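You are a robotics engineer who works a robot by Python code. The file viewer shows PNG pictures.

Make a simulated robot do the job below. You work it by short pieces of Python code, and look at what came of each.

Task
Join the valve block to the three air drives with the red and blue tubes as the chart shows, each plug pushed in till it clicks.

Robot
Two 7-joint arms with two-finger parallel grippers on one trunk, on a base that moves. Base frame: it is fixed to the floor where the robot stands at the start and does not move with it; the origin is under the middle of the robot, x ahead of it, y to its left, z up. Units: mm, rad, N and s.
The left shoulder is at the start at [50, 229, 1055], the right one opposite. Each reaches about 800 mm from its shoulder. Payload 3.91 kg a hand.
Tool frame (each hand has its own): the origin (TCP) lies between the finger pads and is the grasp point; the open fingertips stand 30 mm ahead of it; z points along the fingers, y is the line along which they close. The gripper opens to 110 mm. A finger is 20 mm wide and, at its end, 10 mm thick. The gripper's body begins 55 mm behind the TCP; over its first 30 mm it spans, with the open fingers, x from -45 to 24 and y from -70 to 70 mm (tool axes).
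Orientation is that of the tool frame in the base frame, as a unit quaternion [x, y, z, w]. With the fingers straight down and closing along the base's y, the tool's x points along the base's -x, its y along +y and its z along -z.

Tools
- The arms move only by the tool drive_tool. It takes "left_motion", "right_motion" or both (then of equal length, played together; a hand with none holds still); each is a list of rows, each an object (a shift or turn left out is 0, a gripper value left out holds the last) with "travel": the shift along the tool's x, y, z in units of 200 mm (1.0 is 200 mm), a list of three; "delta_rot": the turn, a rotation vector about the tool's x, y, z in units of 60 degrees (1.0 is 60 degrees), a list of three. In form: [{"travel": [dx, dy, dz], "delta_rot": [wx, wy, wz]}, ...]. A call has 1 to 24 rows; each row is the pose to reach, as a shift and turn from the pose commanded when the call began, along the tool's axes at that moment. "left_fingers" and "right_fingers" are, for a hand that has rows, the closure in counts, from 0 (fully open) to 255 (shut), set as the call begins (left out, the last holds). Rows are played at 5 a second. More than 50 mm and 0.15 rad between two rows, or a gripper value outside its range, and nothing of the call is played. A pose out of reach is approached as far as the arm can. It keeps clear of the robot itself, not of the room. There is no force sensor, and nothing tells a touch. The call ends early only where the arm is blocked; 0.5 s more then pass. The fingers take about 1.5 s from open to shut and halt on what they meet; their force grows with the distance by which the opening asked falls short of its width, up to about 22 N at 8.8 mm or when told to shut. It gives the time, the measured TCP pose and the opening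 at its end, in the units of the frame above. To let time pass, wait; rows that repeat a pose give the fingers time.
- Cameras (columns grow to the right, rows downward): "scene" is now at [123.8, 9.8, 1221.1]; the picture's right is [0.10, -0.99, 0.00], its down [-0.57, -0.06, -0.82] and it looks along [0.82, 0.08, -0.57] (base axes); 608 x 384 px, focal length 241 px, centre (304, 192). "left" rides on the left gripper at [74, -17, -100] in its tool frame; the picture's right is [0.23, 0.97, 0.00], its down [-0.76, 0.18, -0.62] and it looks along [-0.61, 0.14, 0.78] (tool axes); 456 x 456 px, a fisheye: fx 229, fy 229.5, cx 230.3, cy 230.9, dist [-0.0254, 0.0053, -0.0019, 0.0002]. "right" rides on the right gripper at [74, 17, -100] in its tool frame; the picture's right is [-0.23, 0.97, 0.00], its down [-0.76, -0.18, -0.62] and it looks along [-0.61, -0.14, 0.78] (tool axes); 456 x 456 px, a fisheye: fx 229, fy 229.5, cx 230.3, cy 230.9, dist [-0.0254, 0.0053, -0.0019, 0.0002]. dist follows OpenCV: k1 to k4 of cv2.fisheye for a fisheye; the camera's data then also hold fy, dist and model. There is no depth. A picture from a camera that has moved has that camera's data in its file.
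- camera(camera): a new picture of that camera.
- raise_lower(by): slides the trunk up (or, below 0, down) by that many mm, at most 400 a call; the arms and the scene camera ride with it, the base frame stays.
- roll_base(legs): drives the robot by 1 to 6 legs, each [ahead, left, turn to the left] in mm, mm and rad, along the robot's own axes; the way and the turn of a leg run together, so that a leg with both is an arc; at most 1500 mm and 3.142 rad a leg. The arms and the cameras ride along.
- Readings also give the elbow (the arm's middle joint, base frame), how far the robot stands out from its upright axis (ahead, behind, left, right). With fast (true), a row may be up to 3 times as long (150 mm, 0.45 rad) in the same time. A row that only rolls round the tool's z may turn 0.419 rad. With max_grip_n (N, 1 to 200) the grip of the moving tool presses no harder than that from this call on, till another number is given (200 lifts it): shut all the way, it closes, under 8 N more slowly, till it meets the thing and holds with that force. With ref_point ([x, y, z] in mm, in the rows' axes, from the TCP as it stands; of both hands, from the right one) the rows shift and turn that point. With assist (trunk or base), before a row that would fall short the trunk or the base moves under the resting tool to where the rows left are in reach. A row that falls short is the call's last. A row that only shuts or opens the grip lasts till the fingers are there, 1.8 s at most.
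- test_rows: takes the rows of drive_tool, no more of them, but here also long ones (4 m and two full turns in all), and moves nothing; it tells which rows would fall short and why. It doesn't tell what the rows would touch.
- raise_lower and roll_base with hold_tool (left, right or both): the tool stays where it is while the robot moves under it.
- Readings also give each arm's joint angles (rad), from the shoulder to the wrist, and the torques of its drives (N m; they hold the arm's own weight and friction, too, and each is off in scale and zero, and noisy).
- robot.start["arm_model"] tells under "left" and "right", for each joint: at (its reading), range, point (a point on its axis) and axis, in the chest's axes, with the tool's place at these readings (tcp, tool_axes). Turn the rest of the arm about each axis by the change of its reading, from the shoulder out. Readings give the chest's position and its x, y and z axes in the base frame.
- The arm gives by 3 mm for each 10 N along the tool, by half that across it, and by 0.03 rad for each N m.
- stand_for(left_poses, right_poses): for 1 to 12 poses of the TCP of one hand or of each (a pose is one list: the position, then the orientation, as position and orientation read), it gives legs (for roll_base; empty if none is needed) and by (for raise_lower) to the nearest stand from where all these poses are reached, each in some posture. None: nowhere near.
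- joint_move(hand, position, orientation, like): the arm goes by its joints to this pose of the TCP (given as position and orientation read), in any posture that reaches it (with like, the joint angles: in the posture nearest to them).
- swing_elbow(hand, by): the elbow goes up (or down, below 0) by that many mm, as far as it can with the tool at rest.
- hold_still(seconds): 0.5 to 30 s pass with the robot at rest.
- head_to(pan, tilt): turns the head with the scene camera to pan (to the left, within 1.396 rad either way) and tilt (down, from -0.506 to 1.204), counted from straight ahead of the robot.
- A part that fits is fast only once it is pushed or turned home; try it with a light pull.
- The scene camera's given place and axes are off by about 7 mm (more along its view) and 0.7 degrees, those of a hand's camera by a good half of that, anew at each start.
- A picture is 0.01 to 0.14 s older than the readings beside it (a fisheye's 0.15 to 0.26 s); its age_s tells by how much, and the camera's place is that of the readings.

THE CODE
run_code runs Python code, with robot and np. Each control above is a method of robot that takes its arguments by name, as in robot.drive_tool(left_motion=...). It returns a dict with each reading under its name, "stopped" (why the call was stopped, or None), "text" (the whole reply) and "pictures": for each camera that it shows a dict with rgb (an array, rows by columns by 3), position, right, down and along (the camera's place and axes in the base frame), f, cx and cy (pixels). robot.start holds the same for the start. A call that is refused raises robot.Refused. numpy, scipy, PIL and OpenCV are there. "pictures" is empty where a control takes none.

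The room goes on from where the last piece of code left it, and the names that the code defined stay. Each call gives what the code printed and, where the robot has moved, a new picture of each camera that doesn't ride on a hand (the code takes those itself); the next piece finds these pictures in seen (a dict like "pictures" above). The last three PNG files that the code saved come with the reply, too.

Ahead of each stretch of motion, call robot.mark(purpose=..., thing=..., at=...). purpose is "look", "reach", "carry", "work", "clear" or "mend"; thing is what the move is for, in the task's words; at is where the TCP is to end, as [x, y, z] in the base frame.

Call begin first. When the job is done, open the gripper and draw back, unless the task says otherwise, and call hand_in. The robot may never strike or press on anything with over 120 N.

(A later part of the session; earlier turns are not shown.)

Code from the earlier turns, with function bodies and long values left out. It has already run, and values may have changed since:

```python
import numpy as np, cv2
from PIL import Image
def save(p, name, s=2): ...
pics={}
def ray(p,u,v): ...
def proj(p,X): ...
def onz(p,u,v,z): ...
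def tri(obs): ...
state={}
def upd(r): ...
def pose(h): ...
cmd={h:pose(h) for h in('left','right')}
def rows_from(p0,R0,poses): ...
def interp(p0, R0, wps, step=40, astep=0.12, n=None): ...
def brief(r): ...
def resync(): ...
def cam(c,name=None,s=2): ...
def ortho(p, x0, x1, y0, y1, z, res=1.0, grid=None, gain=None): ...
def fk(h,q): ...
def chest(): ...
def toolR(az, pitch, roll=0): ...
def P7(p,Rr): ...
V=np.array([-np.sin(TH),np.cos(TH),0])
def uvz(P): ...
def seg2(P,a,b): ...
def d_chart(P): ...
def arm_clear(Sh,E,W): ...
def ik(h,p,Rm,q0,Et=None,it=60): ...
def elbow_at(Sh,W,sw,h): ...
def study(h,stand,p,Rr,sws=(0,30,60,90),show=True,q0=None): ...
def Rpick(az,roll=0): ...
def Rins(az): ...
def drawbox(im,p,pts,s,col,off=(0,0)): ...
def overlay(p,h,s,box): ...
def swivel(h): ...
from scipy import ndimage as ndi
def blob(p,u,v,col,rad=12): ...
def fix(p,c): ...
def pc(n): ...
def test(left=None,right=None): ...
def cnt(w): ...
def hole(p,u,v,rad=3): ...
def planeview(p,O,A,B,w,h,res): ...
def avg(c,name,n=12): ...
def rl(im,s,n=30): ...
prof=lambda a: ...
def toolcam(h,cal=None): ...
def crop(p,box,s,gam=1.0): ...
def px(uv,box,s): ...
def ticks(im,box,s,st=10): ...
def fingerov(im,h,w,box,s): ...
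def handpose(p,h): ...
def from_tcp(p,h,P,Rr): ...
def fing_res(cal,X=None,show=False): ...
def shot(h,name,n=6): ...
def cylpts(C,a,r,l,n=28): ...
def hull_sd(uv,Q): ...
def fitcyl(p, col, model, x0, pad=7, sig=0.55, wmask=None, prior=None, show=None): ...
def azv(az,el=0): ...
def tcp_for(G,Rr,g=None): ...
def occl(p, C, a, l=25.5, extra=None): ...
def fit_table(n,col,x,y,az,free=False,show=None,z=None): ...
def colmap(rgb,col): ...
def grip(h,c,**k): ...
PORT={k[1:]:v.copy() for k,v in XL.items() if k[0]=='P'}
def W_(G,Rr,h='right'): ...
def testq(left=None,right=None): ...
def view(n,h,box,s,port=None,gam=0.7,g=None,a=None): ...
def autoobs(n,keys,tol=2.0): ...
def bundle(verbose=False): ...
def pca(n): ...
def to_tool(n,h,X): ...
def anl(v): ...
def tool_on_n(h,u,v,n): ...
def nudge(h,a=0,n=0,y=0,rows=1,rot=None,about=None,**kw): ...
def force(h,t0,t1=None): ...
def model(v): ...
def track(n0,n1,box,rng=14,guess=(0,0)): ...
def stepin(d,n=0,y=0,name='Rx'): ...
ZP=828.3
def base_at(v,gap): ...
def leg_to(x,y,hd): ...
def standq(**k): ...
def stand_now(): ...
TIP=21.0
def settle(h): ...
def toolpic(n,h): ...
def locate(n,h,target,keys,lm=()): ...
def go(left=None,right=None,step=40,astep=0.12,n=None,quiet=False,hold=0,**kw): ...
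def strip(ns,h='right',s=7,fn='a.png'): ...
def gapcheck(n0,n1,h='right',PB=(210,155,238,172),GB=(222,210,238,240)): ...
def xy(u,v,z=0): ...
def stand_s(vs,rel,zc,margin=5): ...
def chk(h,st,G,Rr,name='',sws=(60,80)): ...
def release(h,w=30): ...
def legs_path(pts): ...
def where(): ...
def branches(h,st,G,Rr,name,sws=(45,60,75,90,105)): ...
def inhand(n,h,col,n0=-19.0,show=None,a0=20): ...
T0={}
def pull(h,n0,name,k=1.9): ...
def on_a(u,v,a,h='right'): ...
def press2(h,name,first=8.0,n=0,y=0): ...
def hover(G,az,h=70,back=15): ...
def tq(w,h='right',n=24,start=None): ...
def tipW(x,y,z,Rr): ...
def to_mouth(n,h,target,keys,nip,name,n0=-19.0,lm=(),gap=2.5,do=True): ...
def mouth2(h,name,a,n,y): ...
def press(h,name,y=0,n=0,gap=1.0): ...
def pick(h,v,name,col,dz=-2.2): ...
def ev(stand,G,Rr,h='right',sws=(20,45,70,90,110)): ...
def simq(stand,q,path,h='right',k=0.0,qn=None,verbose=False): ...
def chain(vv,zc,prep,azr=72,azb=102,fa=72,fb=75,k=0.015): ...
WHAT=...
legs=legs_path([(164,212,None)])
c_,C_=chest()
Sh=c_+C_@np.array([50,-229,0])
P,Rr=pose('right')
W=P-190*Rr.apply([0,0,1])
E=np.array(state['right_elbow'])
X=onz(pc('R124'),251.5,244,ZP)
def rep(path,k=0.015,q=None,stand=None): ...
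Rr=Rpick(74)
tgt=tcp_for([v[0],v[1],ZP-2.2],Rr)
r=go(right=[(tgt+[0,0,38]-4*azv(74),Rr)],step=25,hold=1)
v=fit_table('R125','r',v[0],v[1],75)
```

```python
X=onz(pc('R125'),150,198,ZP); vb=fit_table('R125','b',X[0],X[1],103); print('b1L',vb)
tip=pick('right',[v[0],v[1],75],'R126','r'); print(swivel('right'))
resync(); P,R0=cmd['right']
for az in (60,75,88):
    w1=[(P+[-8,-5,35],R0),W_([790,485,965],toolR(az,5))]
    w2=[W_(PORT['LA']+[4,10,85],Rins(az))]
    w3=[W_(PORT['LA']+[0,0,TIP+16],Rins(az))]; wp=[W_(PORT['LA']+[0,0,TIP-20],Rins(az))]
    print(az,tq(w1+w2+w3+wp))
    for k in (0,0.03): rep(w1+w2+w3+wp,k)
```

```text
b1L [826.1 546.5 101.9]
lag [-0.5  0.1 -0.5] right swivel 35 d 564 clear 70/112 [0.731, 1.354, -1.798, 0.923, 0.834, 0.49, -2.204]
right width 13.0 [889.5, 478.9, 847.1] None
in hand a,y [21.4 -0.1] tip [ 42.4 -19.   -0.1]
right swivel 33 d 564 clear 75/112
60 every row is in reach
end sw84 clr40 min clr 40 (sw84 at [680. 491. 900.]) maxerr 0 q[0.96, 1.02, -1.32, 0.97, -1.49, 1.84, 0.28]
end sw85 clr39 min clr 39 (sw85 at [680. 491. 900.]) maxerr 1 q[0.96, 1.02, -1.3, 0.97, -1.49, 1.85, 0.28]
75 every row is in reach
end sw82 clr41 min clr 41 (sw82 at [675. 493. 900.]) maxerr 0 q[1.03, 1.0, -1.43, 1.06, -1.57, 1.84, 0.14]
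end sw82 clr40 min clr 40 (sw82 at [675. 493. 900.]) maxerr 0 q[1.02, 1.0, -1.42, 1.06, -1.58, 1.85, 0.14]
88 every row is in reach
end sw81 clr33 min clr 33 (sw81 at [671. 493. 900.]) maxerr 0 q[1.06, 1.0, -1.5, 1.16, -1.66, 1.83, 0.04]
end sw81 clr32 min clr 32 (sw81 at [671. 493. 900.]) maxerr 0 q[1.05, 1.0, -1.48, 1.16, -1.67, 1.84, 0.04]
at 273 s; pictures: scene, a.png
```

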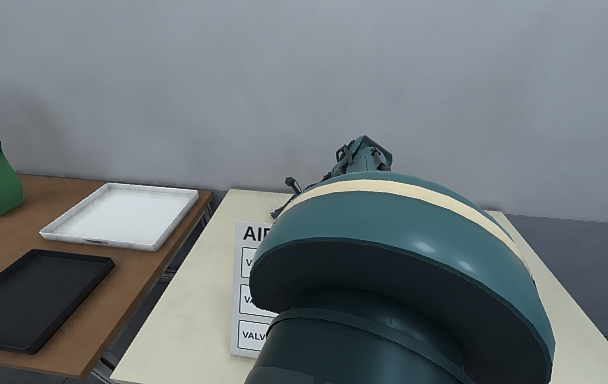

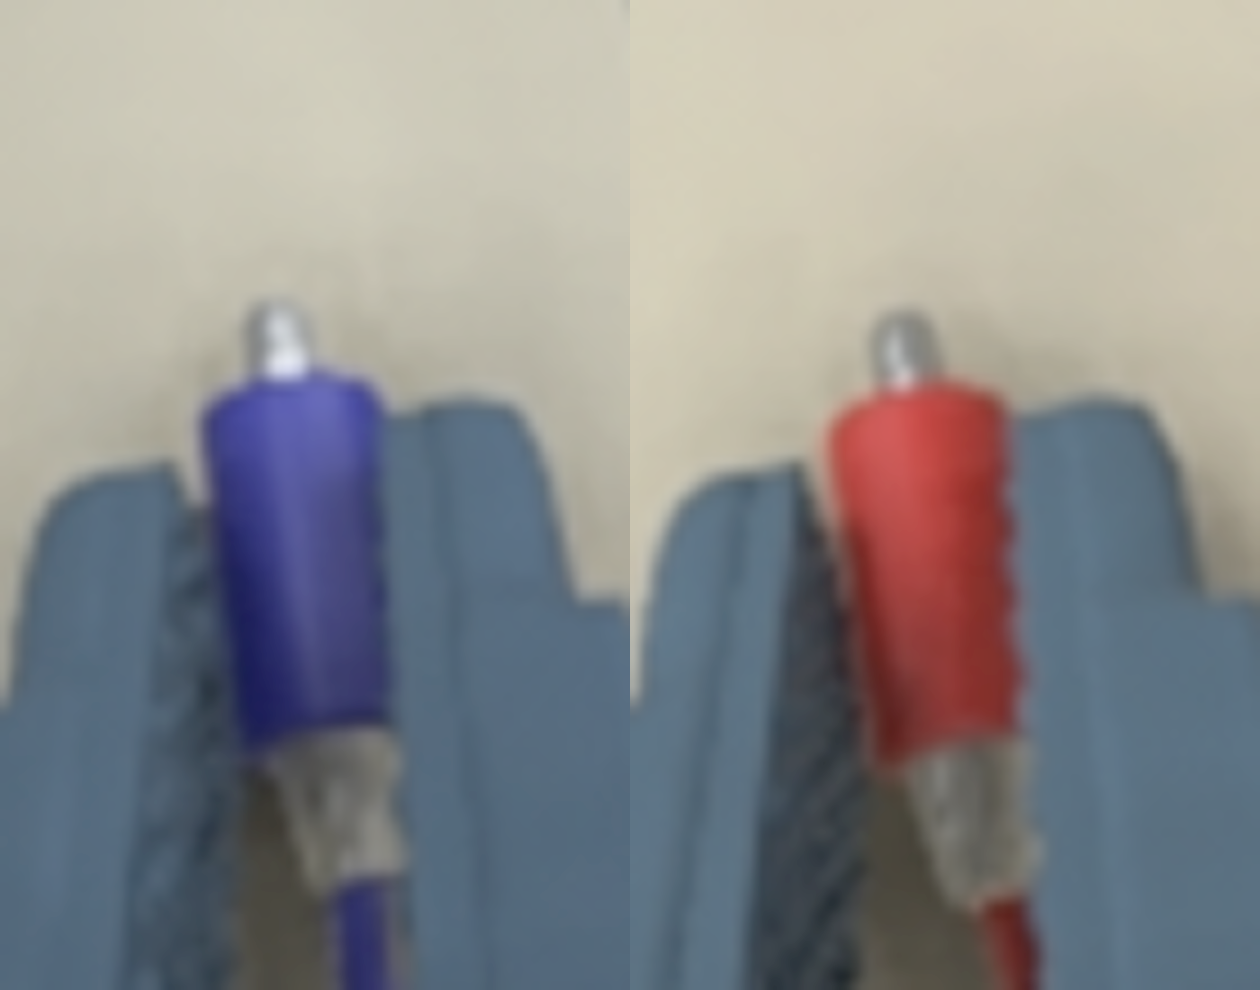

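```python
az=70
w1=[(P+[-8,-5,35],R0),W_([790,485,965],toolR(az,5))]
w2=[W_(PORT['LA']+[4,10,85],Rins(az))]
w3=[W_(PORT['LA']+[0,0,TIP+16],Rins(az))]; wp=[W_(PORT['LA']+[0,0,TIP-20],Rins(az))]
robot.mark(purpose="carry",thing=WHAT,at=w3[-1][0].tolist())
r=go(right=w1+w2,step=36,hold=1); print(swivel('right')); rep(w3+wp)
shot('right','R127'); save(pics['R127'],'a.png')
```

```text
left [ -99.3  589.8 1245. ] [0.977, -0.212, -0.002, -0.001] w 110.1 elbow [-342.1, 425.1, 1357.7] q [2.587, 1.237, -2.089, 2.126, -1.077, 1.798, -0.965]
right [679.4 501.9 982.8] [0.768, 0.541, -0.28, 0.196] w 13.0 elbow [669.4, 327.9, 1198.3] q [1.124, 1.087, -1.332, 1.155, -1.531, 2.023, 0.251]
t 276.9 base [146.7, 219.3, 1.397] chest [149.0, 218.6, 1263.8] stopped None
right swivel 89 d 532 clear 72/271
end sw83 clr42 min clr 42 (sw83 at [677. 492. 900.]) maxerr 0 q[0.99, 1.0, -1.37, 1.03, -1.56, 1.85, 0.19]
at 277 s; pictures: scene, a.png
```

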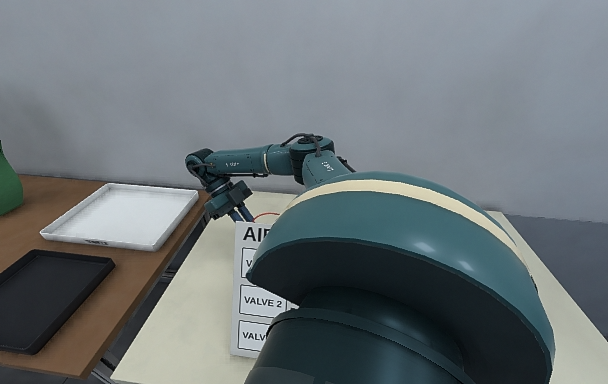

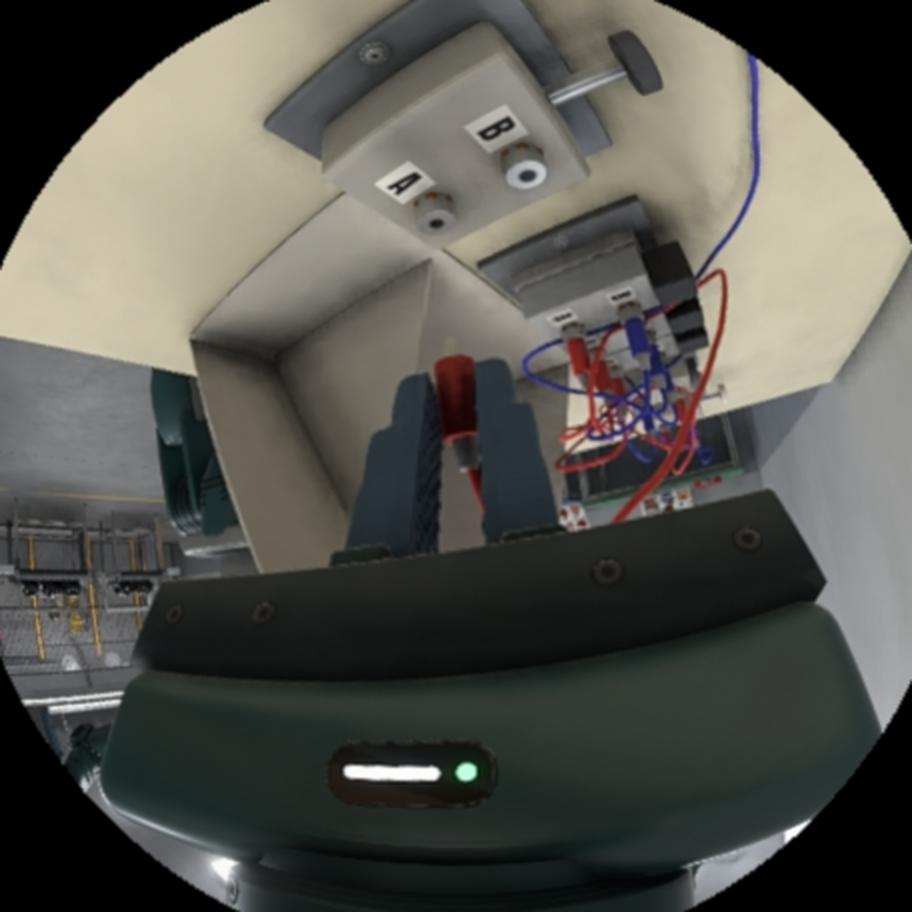

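```python
r=go(right=w3,step=26,hold=1); print(swivel('right'))
shot('right','R128'); save(pics['R128'],'a.png')
Image.fromarray(view('R128','right',(180,70,300,235),6,['LA','LB'])).save('b.png')
```

```text
left [ -99.4  589.9 1245. ] [0.977, -0.212, -0.002, -0.001] w 110.1 elbow [-342.1, 425.1, 1357.7] q [2.587, 1.237, -2.089, 2.126, -1.077, 1.798, -0.965]
right [675.5 491.7 934.7] [0.768, 0.542, -0.278, 0.197] w 13.0 elbow [664.1, 325.9, 1181.2] q [1.033, 1.065, -1.351, 1.129, -1.539, 1.913, 0.23]
t 277.8 base [146.7, 219.3, 1.397] chest [148.9, 218.7, 1263.8] stopped None
right swivel 86 d 536 clear 57/224
at 278 s; pictures: scene, a.png, b.png
```

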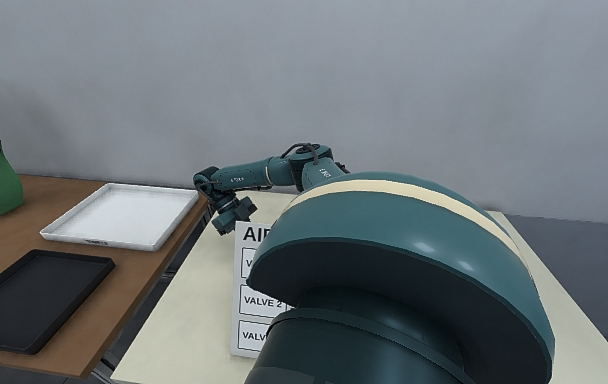

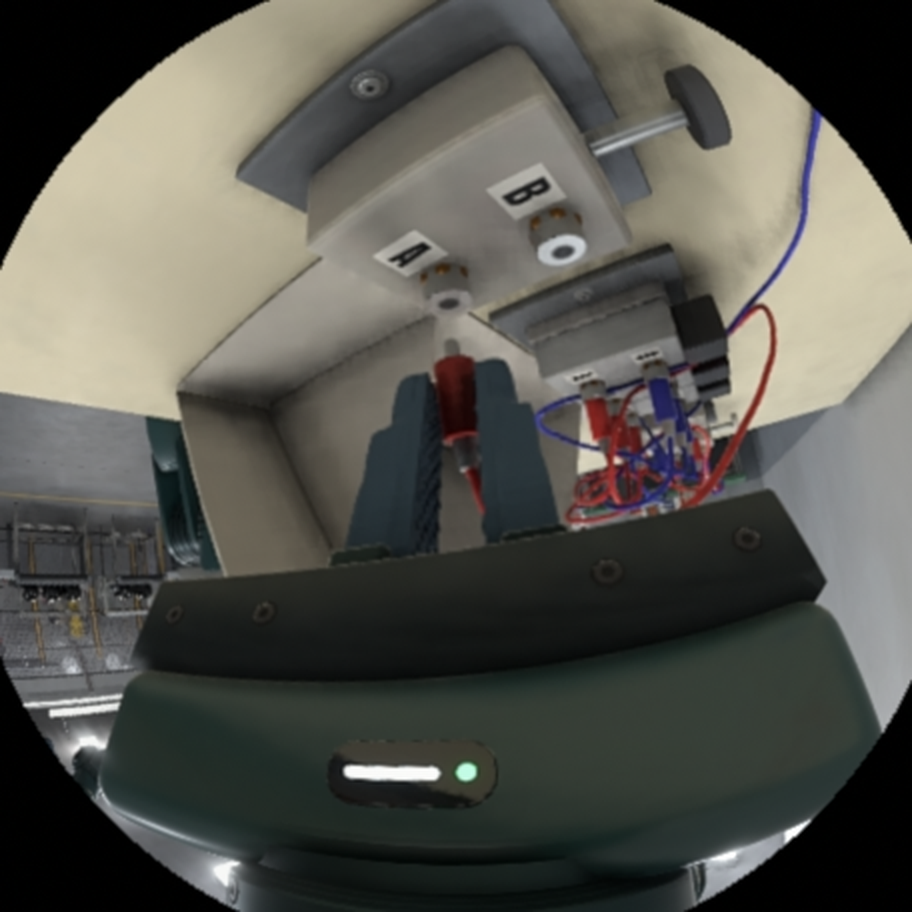

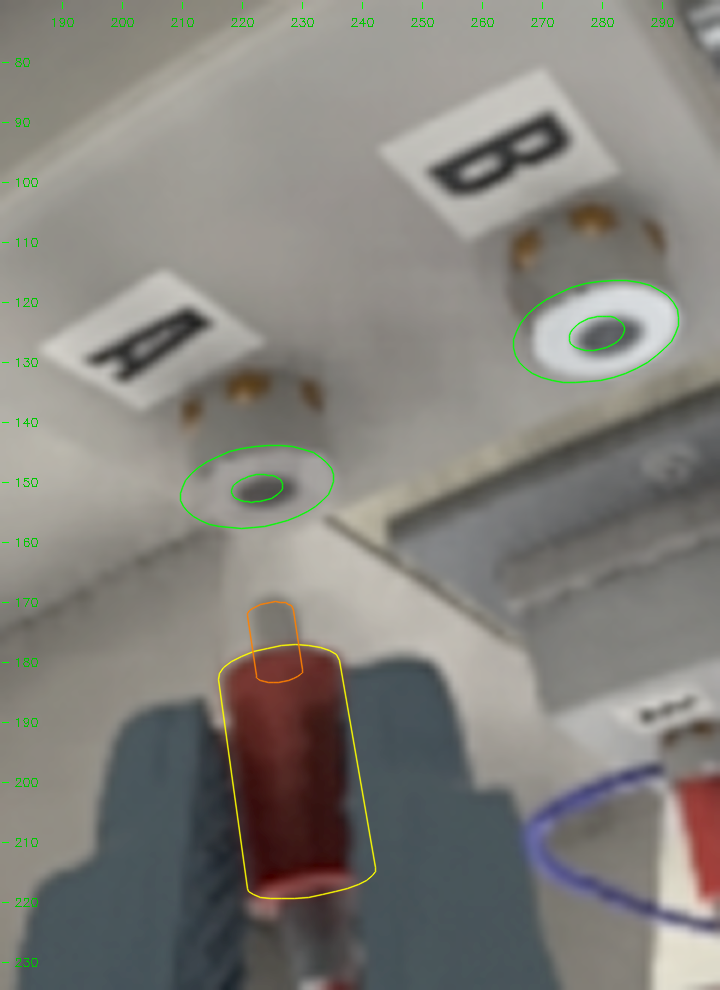

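```python
res=to_mouth('R128','right','LA',['LA','LB'],(225.3,173.1),'R129'); print(pose('right')[0])
```

```text
tip [ 41.7 -19.    0.2]
LA [222.4 150.9] [1.7 0.6] | LB [279.  125.1] [2.  0.5] | 
 adj [-1.  -0.4  0.2  0.4 -1.1 -0.2] res [-0.  -0.1 -0.1  0.1] port in tool [ 56.6 -18.6   1.8]
offset [14.9  0.4  1.6]
right asked a,n,y [np.float64(12.4), np.float64(0.4), np.float64(1.6)] moved [11.9  0.4  3.1] lag [ 0.5 -0.  -1.5] w 13.0 tq [10.65, 4.55, 4.69, 1.07, 0.02, 0.49, -0.05]
left by readings (a,n,y) [ 3.   0.1 -1.4]
hole predicted [222.3 167. ] seen [224.3 164.3]
[678.6 491.1 922.8]
at 279 s; pictures: scene, a.png
```

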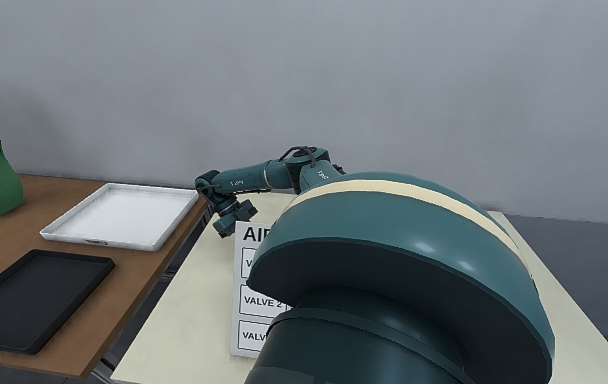

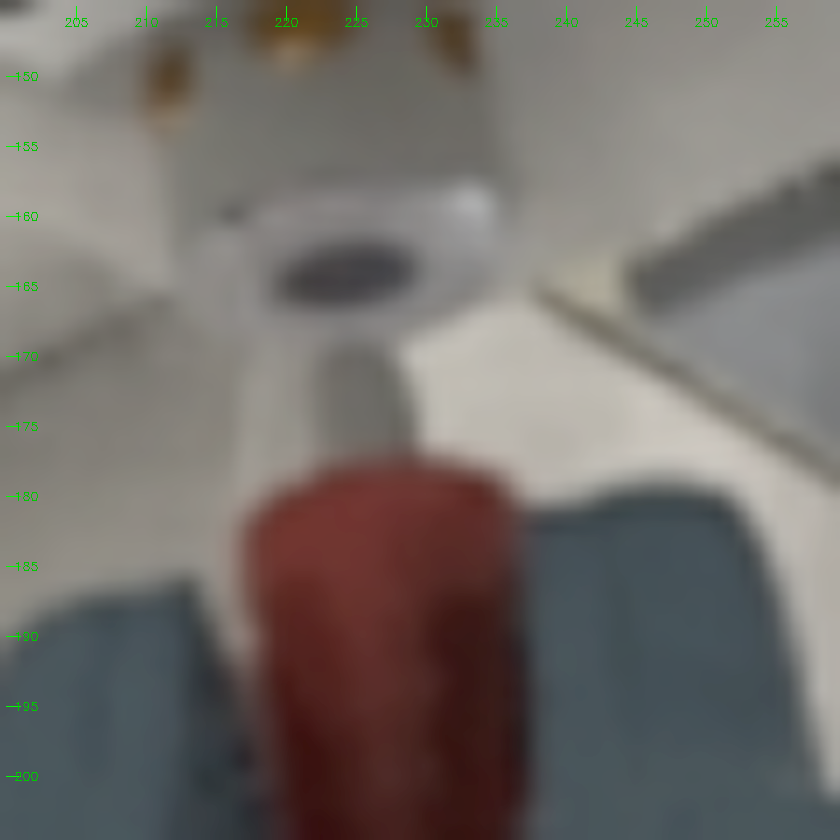

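```python
r=upd(robot.hold_still(seconds=0.5)); T0['right']=r['right_joint torques']
shot('right','R130'); print(pose('right')[0], cmd['right'][0], hole(pics['R130'],224,165,rad=5))
to_mouth('R130','right','LA',['LA','LB'],(225.3,173.1),'R130',do=False)
im=crop(pics['R130'],(200,145,260,205),14,0.7); ticks(im,(200,145,260,205),14,5); Image.fromarray(im).save('a.png')
```

```text
[678.5 491.  922.9] [677.2 491.6 922.3] (np.float64(224.52812287965065), np.float64(167.3679227970948))
tip [ 41.7 -19.    0.2]
LA [220.7 166.4] [3.8 1. ] | LB [279.1 141. ] [4.4 1. ] | 
 adj [-2.3 -0.6  0.3  0.7 -1.7 -0.3] res [-0.  -0.1 -0.1  0.1] port in tool [ 44.3 -19.1   0.3]
offset [ 2.6 -0.1  0.1]
at 279 s; pictures: scene, a.png
```

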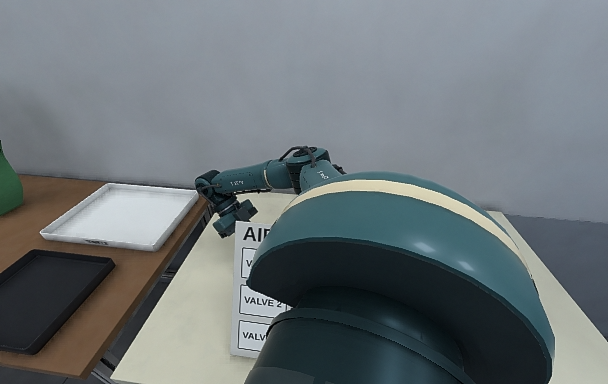

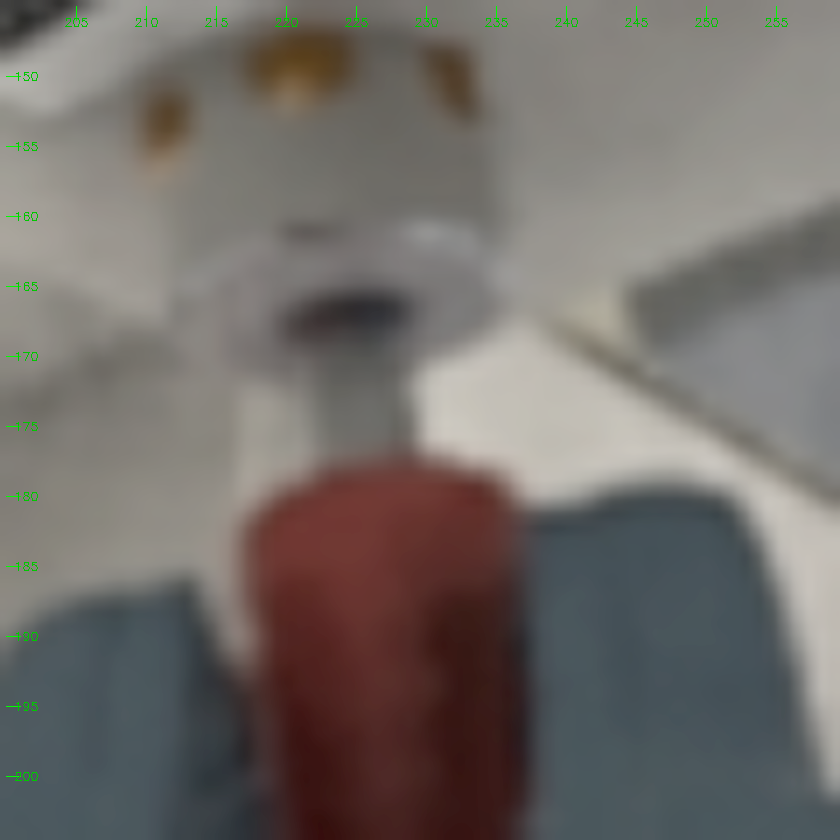

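```python
press('right','R131',y=-0.1,n=-0.2,gap=2.6); print(swivel('right'))
```

```text
F [ 8.  -0.2  1.8] in 6.7 lag [ 2.5 -0.5 -1.7]
right asked a,n,y [8.0, 0, 0] moved [ 3.9  0.5 -0.8] lag [ 6.6 -1.  -0.9] w 13.0 tq [7.27, 2.63, 2.64, 0.38, -0.17, -1.13, -0.07]
  F [13.1 -0.4 -0.3] in 10.6
right asked a,n,y [1.7, 0, 0] moved [0. 0. 0.] lag [ 8.3 -1.  -0.9] w 13.0 tq [4.74, 2.72, 1.97, 0.18, -0.32, -1.54, -0.1]
  F [18.2 -2.3  0.3] in 10.6
right swivel 84 d 549 clear 46/200
at 281 s; pictures: scene, a.png
```

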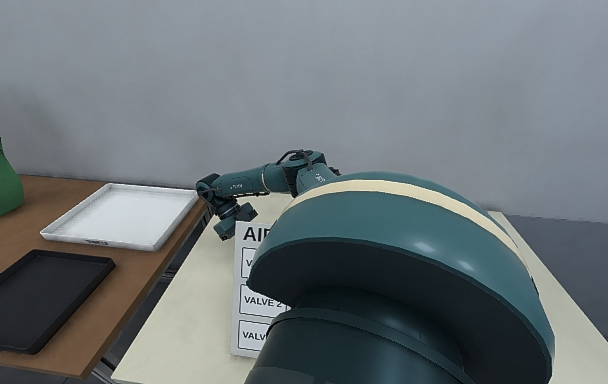

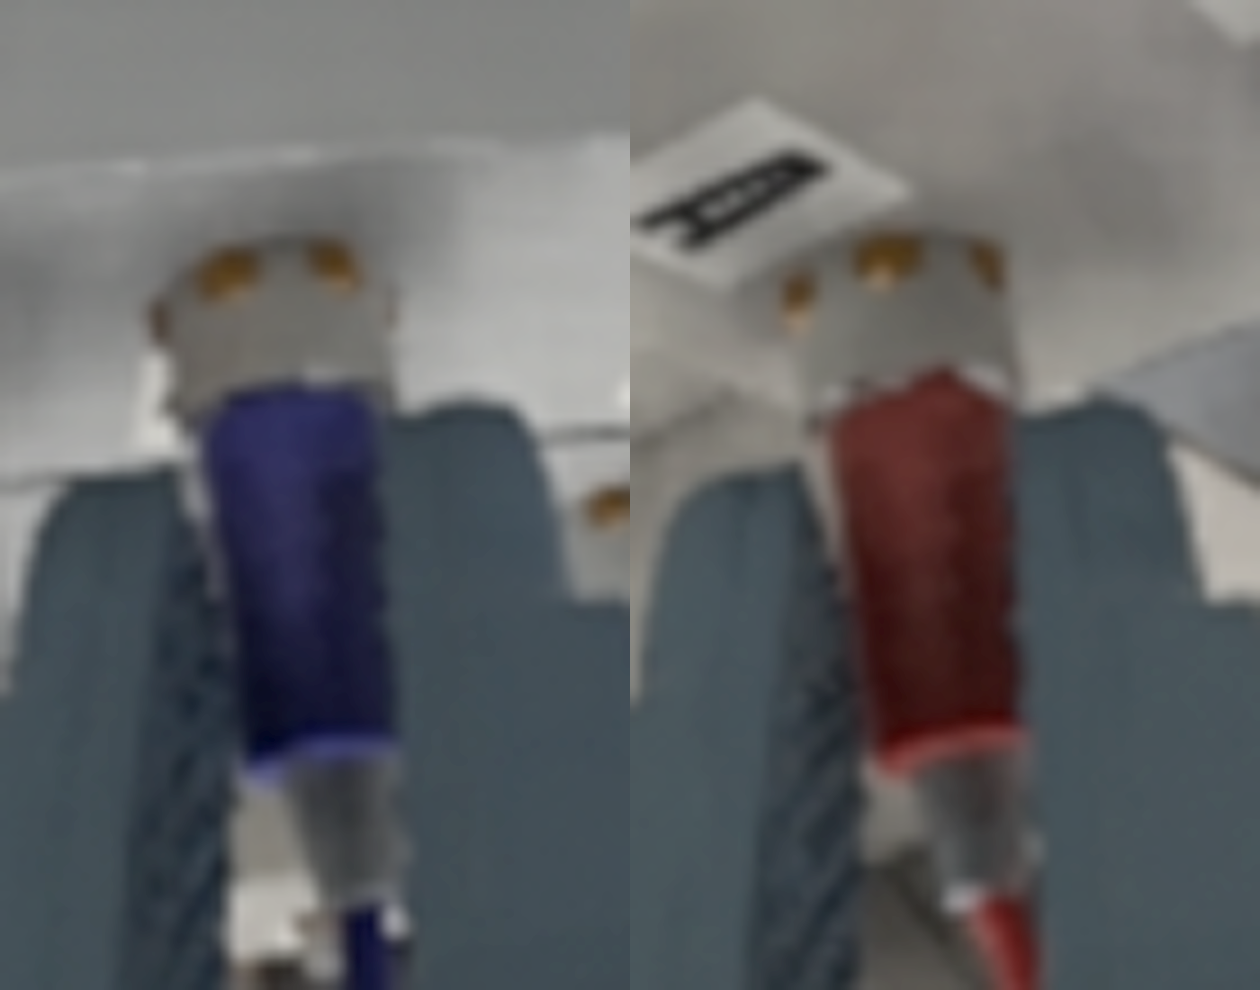

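```python
pull('right','R131','R132',k=2.3)
P,R0=pose('right'); wb=(P+R0.apply([0,0,-40])+[0,0,15],R0)
Gb=np.array([vb[0],vb[1],ZP])
for az in (96,102):
    Rr=Rpick(az); fin=(tcp_for(Gb+[0,0,-2.2],Rr),Rr)
    for mid in ((np.array([760,545,990.]),toolR(82,-10)),(np.array([790,530,985.]),toolR(88,5))):
        wps=[wb,mid,hover(Gb,az,60,15)]
        print(az,tq(wps+[fin]))
        for k in (0,0.03): rep(wps+[fin],k)
    print([ (fin[0]+Rr.apply([x,y,z])).round().tolist() for x,y,z in ((-24,-54,-55),(-24,-54,-100),(24,-54,-55),(-45,-18,-55))])
for z in (850,860): print(z,[onz(pc('R128'),*uv,z).round().tolist() for uv in ((340,33),(352,37),(365,66),(355,74))])
```

```text
right asked a,n,y [np.float64(-9.7), 0, 0] moved [ 0.6  0.  -0.2] lag [-2.  -1.  -0.7] w 13.0 tq [10.51, 6.63, 4.58, 0.74, -0.07, 1.73, 0.0]
  F [-3.6 -3.6  1.6]
96 every row is in reach
end sw49 clr56 min clr 53 (sw86 at [682. 502. 929.]) maxerr 0 q[0.56, 1.3, -1.42, 0.9, 0.23, 0.63, -2.01]
end sw57 clr45 min clr 45 (sw57 at [828. 526. 847.]) maxerr 0 q[0.35, 1.28, -1.09, 0.9, 0.02, 0.62, -1.91]
96 every row is in reach
end sw48 clr57 min clr 53 (sw86 at [682. 502. 930.]) maxerr 0 q[0.58, 1.3, -1.46, 0.9, 0.26, 0.63, -2.02]
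end sw57 clr46 min clr 46 (sw57 at [828. 526. 847.]) maxerr 0 q[0.37, 1.28, -1.11, 0.9, 0.04, 0.62, -1.91]
[[781.0, 463.0, 864.0], [784.0, 428.0, 892.0], [777.0, 493.0, 900.0], [818.0, 453.0, 847.0]]
102 every row is in reach
end sw53 clr42 min clr 42 (sw53 at [830. 526. 847.]) maxerr 0 q[0.53, 1.24, -1.33, 0.76, 0.07, 0.78, -1.97]
end sw63 clr31 min clr 31 (sw63 at [830. 526. 847.]) maxerr 0 q[0.36, 1.21, -1.0, 0.76, -0.16, 0.78, -1.87]
102 every row is in reach
end sw52 clr44 min clr 44 (sw52 at [830. 526. 847.]) maxerr 0 q[0.56, 1.24, -1.38, 0.76, 0.1, 0.78, -1.98]
end sw62 clr32 min clr 32 (sw62 at [830. 526. 847.]) maxerr 0 q[0.37, 1.22, -1.02, 0.76, -0.14, 0.78, -1.88]
[[790.0, 458.0, 864.0], [797.0, 425.0, 892.0], [783.0, 489.0, 900.0], [828.0, 453.0, 847.0]]
850 [[773.0, 512.0, 850.0], [780.0, 507.0, 850.0], [787.0, 479.0, 850.0], [779.0, 473.0, 850.0]]
860 [[769.0, 519.0, 860.0], [776.0, 515.0, 860.0], [783.0, 489.0, 860.0], [775.0, 484.0, 860.0]]
at 282 s; pictures: scene, a.png
```

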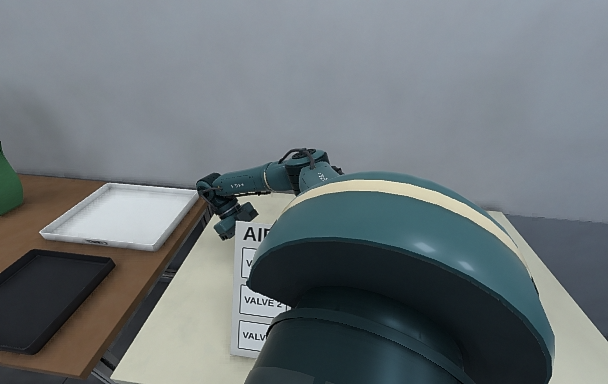

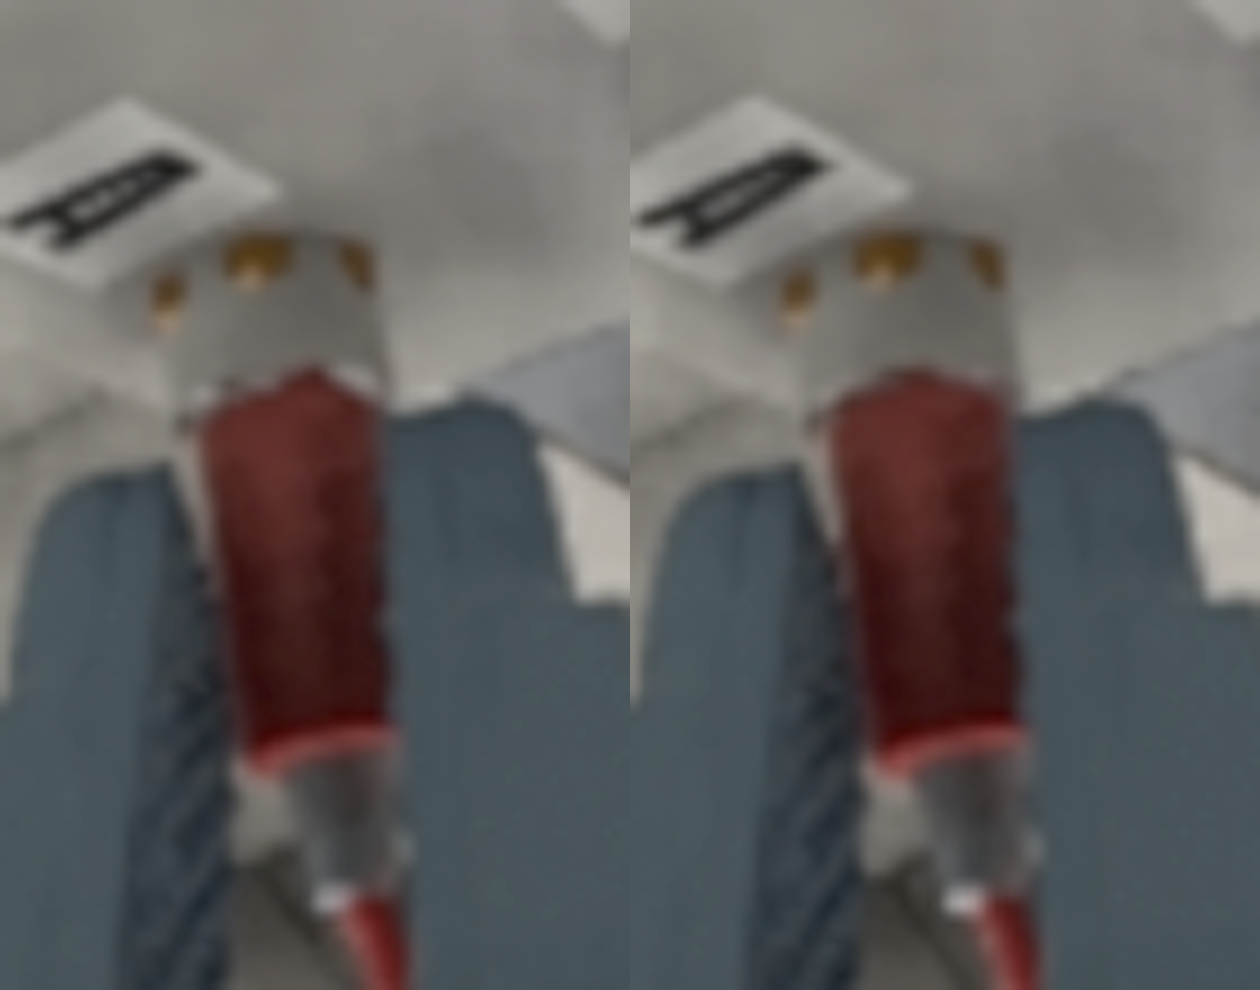

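```python
az=98; Rr=Rpick(az); fin=(tcp_for(Gb+[0,0,-2.2],Rr),Rr)
wps=[wb,(np.array([775,545,985.]),toolR(85,0)),hover(Gb,az,55,12)]
robot.mark(purpose="clear",thing=WHAT,at=wb[0].tolist())
wb=release('right',26); wps[0]=wb
WHAT="blue tube V2B-LIFT B, plug for LIFT B"
robot.mark(purpose="reach",thing=WHAT,at=fin[0].tolist())
r=go(right=wps,astep=0.13,hold=2,right_fingers=cnt(30))
print(swivel('right')); rep([fin]); rep([fin],0.04)
shot('right','R133'); save(pics['R133'],'a.png'); v=fit_table('R133','b',*vb); print(v)
```

```text
right asked a,n,y [3.0, 0, 0] moved [ 0.2 -1.7  1. ] lag [ 0.8  0.6 -1.7] w 26.2 tq [10.81, 4.04, 4.77, 0.59, 0.08, 0.53, -0.07]
left [ -99.   590.7 1244.4] [0.977, -0.212, -0.001, -0.001] w 110.1 elbow [-342.5, 423.9, 1358.9] q [2.587, 1.237, -2.089, 2.126, -1.077, 1.798, -0.965]
right [830.4 515.2 901.9] [0.596, 0.683, 0.279, -0.317] w 30.3 elbow [689.2, 207.7, 1219.2] q [0.487, 1.457, -1.269, 1.079, 0.091, 0.62, -1.894]
t 285.9 base [146.7, 219.3, 1.397] chest [148.4, 219.1, 1263.6] stopped None
right swivel 52 d 544 clear 91/167
end sw55 clr46 min clr 46 (sw55 at [829. 526. 847.]) maxerr 0 q[0.46, 1.27, -1.24, 0.85, 0.07, 0.68, -1.94]
end sw56 clr44 min clr 44 (sw56 at [829. 526. 847.]) maxerr 0 q[0.42, 1.26, -1.18, 0.85, 0.03, 0.68, -1.93]
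[824.2 548.4 102.2]
at 286 s; pictures: scene, a.png
```

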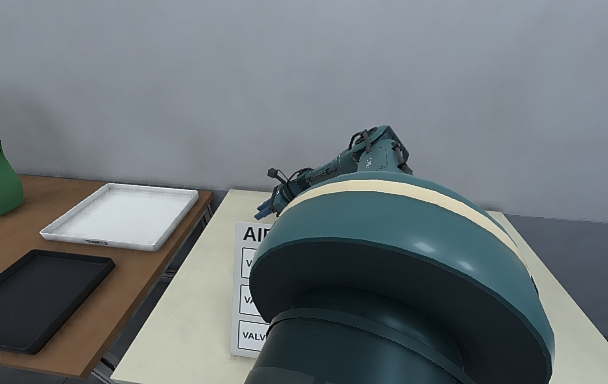

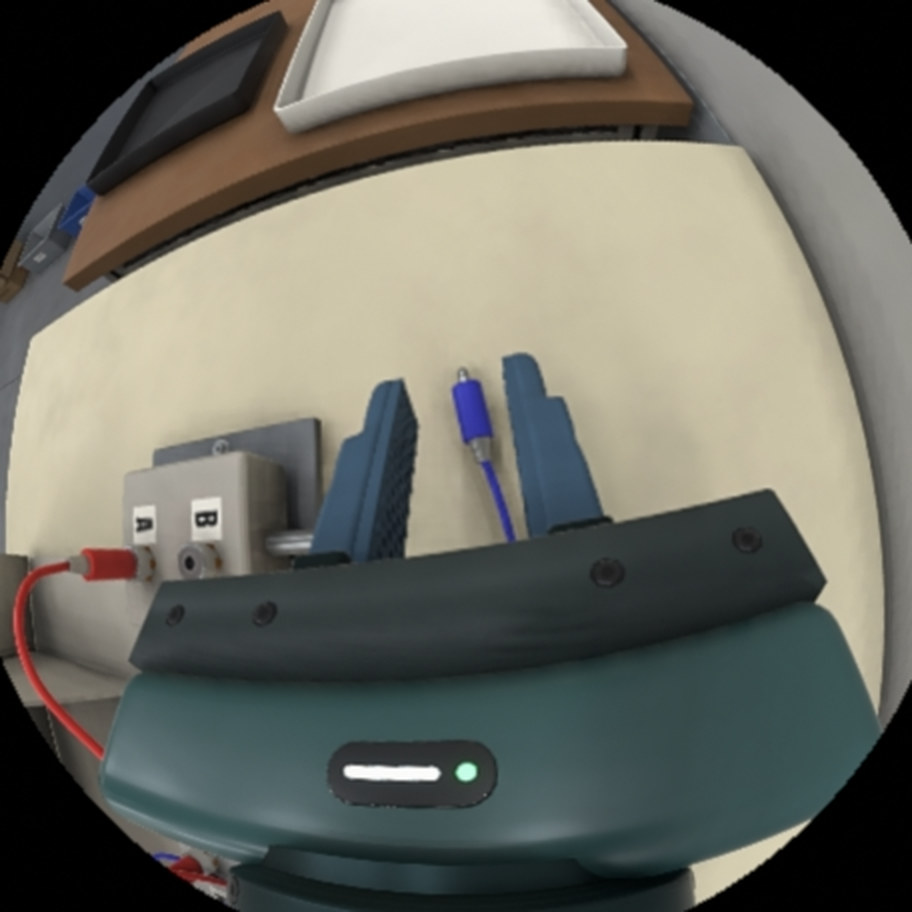

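```python
tip=pick('right',[v[0],v[1],99],'R134','b'); print(swivel('right'))
resync(); P,R0=cmd['right']
for az in (65,80,92):
    w1=[(P+[0,-3,35],R0),W_([785,505,945],toolR((az+99)/2,5))]
    w2=[W_(PORT['LB']+[4,8,75],Rins(az))]
    w3=[W_(PORT['LB']+[0,0,TIP+16],Rins(az))]; wp=[W_(PORT['LB']+[0,0,TIP-20],Rins(az))]
    print(az,tq(w1+w2+w3+wp))
    for k in (0,0.03): rep(w1+w2+w3+wp,k)
```

```text
lag [2.5 0.3 0.7] right swivel 53 d 573 clear 47/111 [0.475, 1.26, -1.255, 0.836, 0.065, 0.702, -1.946]
right width 13.4 [824.9, 527.2, 845.9] None
in hand a,y [20.7  0.2] tip [ 41.7 -19.    0.2]
right swivel 53 d 573 clear 47/111
65 every row is in reach
end sw83 clr36 min clr 36 (sw83 at [722. 495. 899.]) maxerr 0 q[1.03, 0.93, -1.37, 0.72, -1.58, 1.87, 0.03]
end sw83 clr36 min clr 36 (sw83 at [722. 495. 899.]) maxerr 1 q[1.02, 0.93, -1.37, 0.72, -1.58, 1.87, 0.03]
80 every row is in reach
end sw83 clr39 min clr 39 (sw83 at [717. 497. 899.]) maxerr 0 q[1.03, 0.95, -1.4, 0.87, -1.69, 1.86, -0.08]
end sw83 clr39 min clr 39 (sw83 at [717. 497. 899.]) maxerr 1 q[1.03, 0.95, -1.4, 0.87, -1.69, 1.86, -0.08]
92 every row is in reach
end sw83 clr38 min clr 38 (sw83 at [713. 497. 899.]) maxerr 0 q[1.03, 0.97, -1.42, 1.01, -1.79, 1.85, -0.16]
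end sw84 clr37 min clr 37 (sw84 at [713. 497. 899.]) maxerr 1 q[1.01, 0.97, -1.39, 1.01, -1.8, 1.86, -0.16]
at 288 s; pictures: scene, a.png
```

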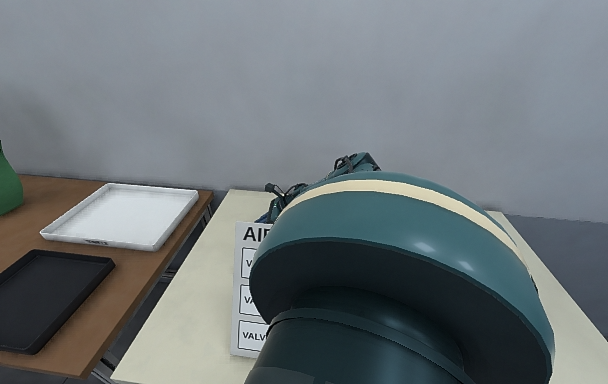

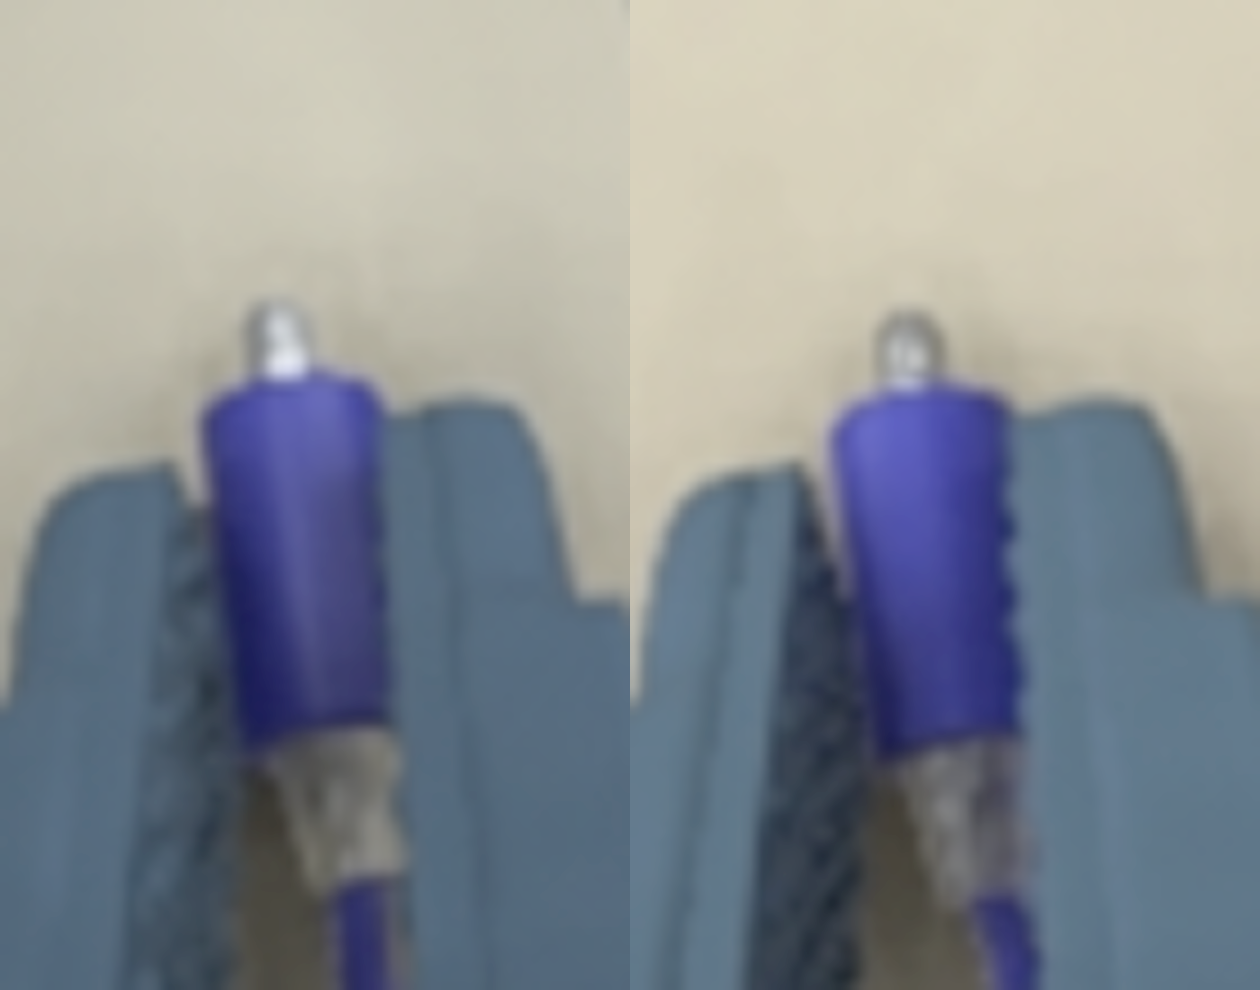

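```python
az=80
w1=[(P+[0,-3,35],R0),W_([785,505,945],toolR(90,5))]
w2=[W_(PORT['LB']+[6,8,75],Rins(az))]
w3=[W_(PORT['LB']+[0,0,TIP+16],Rins(az))]
robot.mark(purpose="carry",thing=WHAT,at=w3[-1][0].tolist())
r=go(right=w1+w2,step=34,quiet=True); print(swivel('right'))
a=rep(w3+[W_(PORT['LB']+[0,0,TIP-20],Rins(az))])
if not r['stopped'] and a[-1][2]>25:
    r=go(right=w3,step=22,hold=2); print(swivel('right'))
shot('right','R135'); save(pics['R135'],'a.png')
Image.fromarray(view('R135','right',(170,80,280,235),7,['LB'])).save('b.png')
```

```text
right swivel 87 d 557 clear 70/263
end sw82 clr40 min clr 40 (sw82 at [717. 497. 899.]) maxerr 0 q[1.04, 0.95, -1.42, 0.87, -1.68, 1.85, -0.08]
left [ -98.8  590.7 1244.4] [0.977, -0.212, -0.002, -0.001] w 110.1 elbow [-342.5, 423.9, 1358.9] q [2.587, 1.237, -2.089, 2.126, -1.077, 1.798, -0.965]
right [719.3 496.  935.1] [0.72, 0.604, -0.263, 0.219] w 13.4 elbow [657.3, 343.3, 1182.8] q [1.091, 1.014, -1.4, 0.97, -1.676, 1.929, -0.051]
t 292.9 base [146.7, 219.3, 1.397] chest [148.6, 219.1, 1263.5] stopped None
right swivel 84 d 558 clear 57/224
pose mismatch [-0.  -0.6 -3.3]
at 293 s; pictures: scene, a.png, b.png
```

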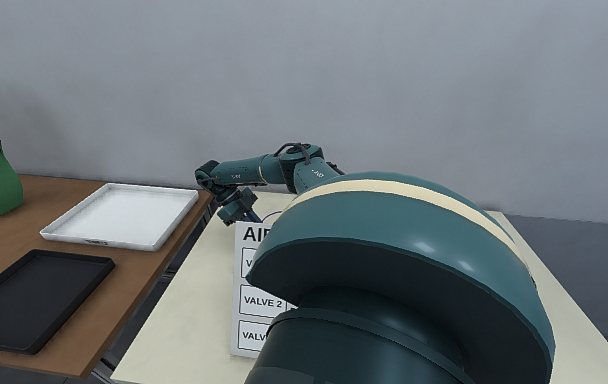

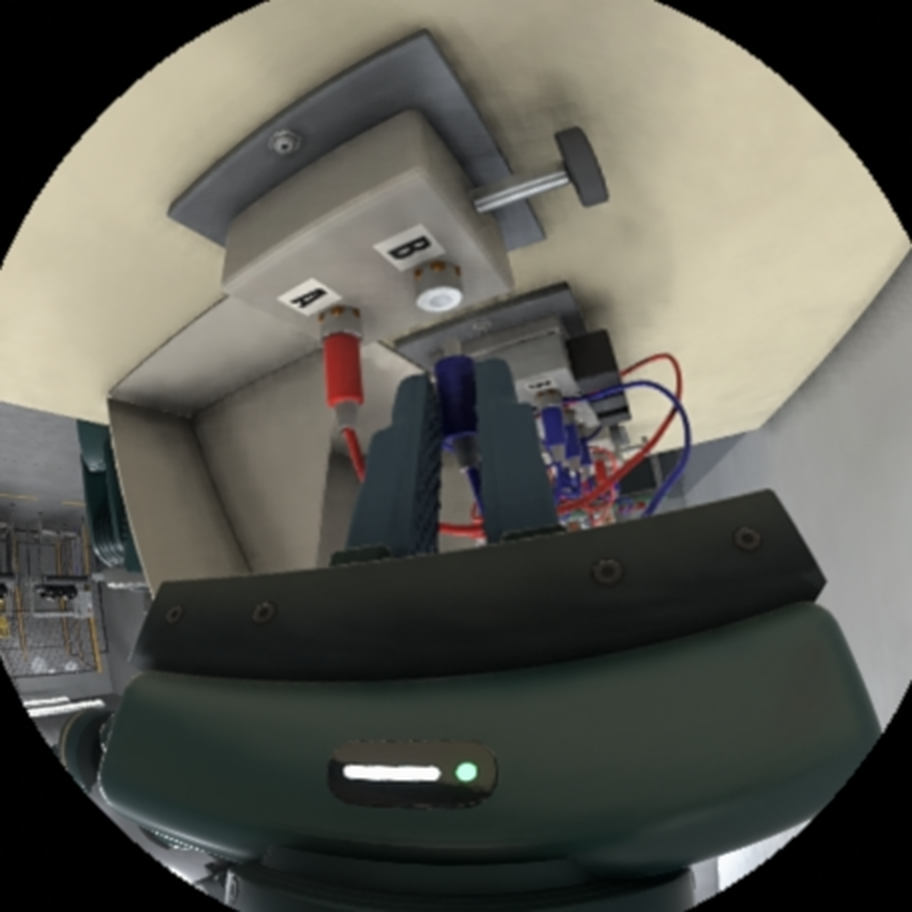

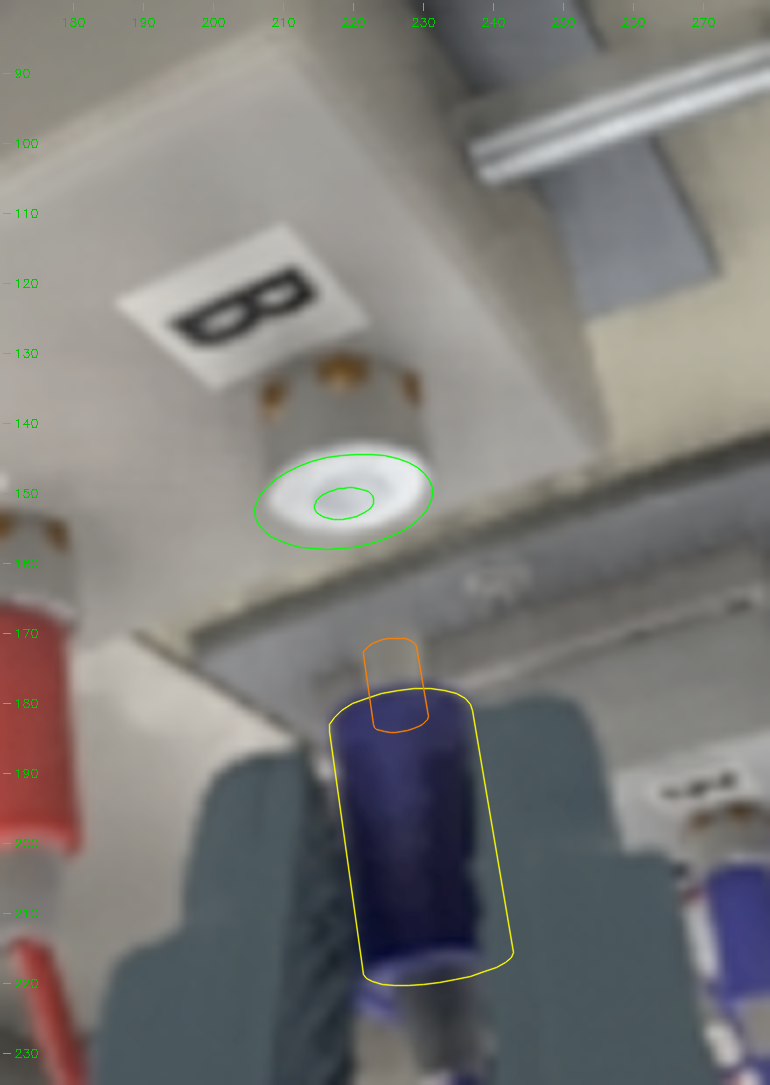

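```python
g=ndi.gaussian_filter(pics['R135']['f32'].mean(-1),0.5); w=g[138:162,202:238]; t=(np.median(w[w>205])+150)/2
m=ndi.binary_fill_holes(w>t); lab,_=ndi.label(m); m=lab==lab[11,17]; yy,xx=np.nonzero(m); cen=(202+xx.mean(),138+yy.mean()); print(t,cen,m.sum())
_hole=hole
hole=lambda p,u,v,rad=3: cen if p is pics['R135'] else _hole(p,u,v,rad)
t=tool_on_n('right',225.7,173.1,-18.6); tip=np.array([t[0]+2.0,-18.6,t[2]])
pt=locate('R135','right','LB',['LB']); d=pt-tip; print(tip,d); hole=_hole
resync(); robot.mark(purpose="work",thing=WHAT,at=(pose('right')[0]-[0,0,d[0]+8]).tolist())
r=nudge('right',round(d[0]-3.5,1),round(d[1],1),round(d[2],1),rows=2,hold=2); T0['right']=r['right_joint torques']
shot('right','R136'); print(pose('right')[0], anl(to_tool('R136','right',PORT['LB'])))
im=crop(pics['R136'],(200,145,260,205),14,0.9); ticks(im,(200,145,260,205),14,5); Image.fromarray(im).save('a.png')
```

```text
181.24547 (np.float64(219.70391061452514), np.float64(149.49162011173183)) 179
LB [218.7 151.5] [ 1. -2.] | 
 adj [-0.6  1.1  0.3 -1.3 -0.6 -0.3] res [-0.   0.1] port in tool [ 58.8 -18.3  -1.1]
[ 41.5 -18.6   0.5] [17.3  0.3 -1.6]
right asked a,n,y [np.float64(13.8), np.float64(0.3), np.float64(-1.6)] moved [12.   0.6 -0.8] lag [ 1.8 -0.3 -0.8] w 13.4 tq [11.46, 4.53, 4.47, 0.66, -0.03, 0.55, -0.05]
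[718.6 496.7 923.1] [ 45.7 -19.4  -1.2]
at 294 s; pictures: scene, a.png
```

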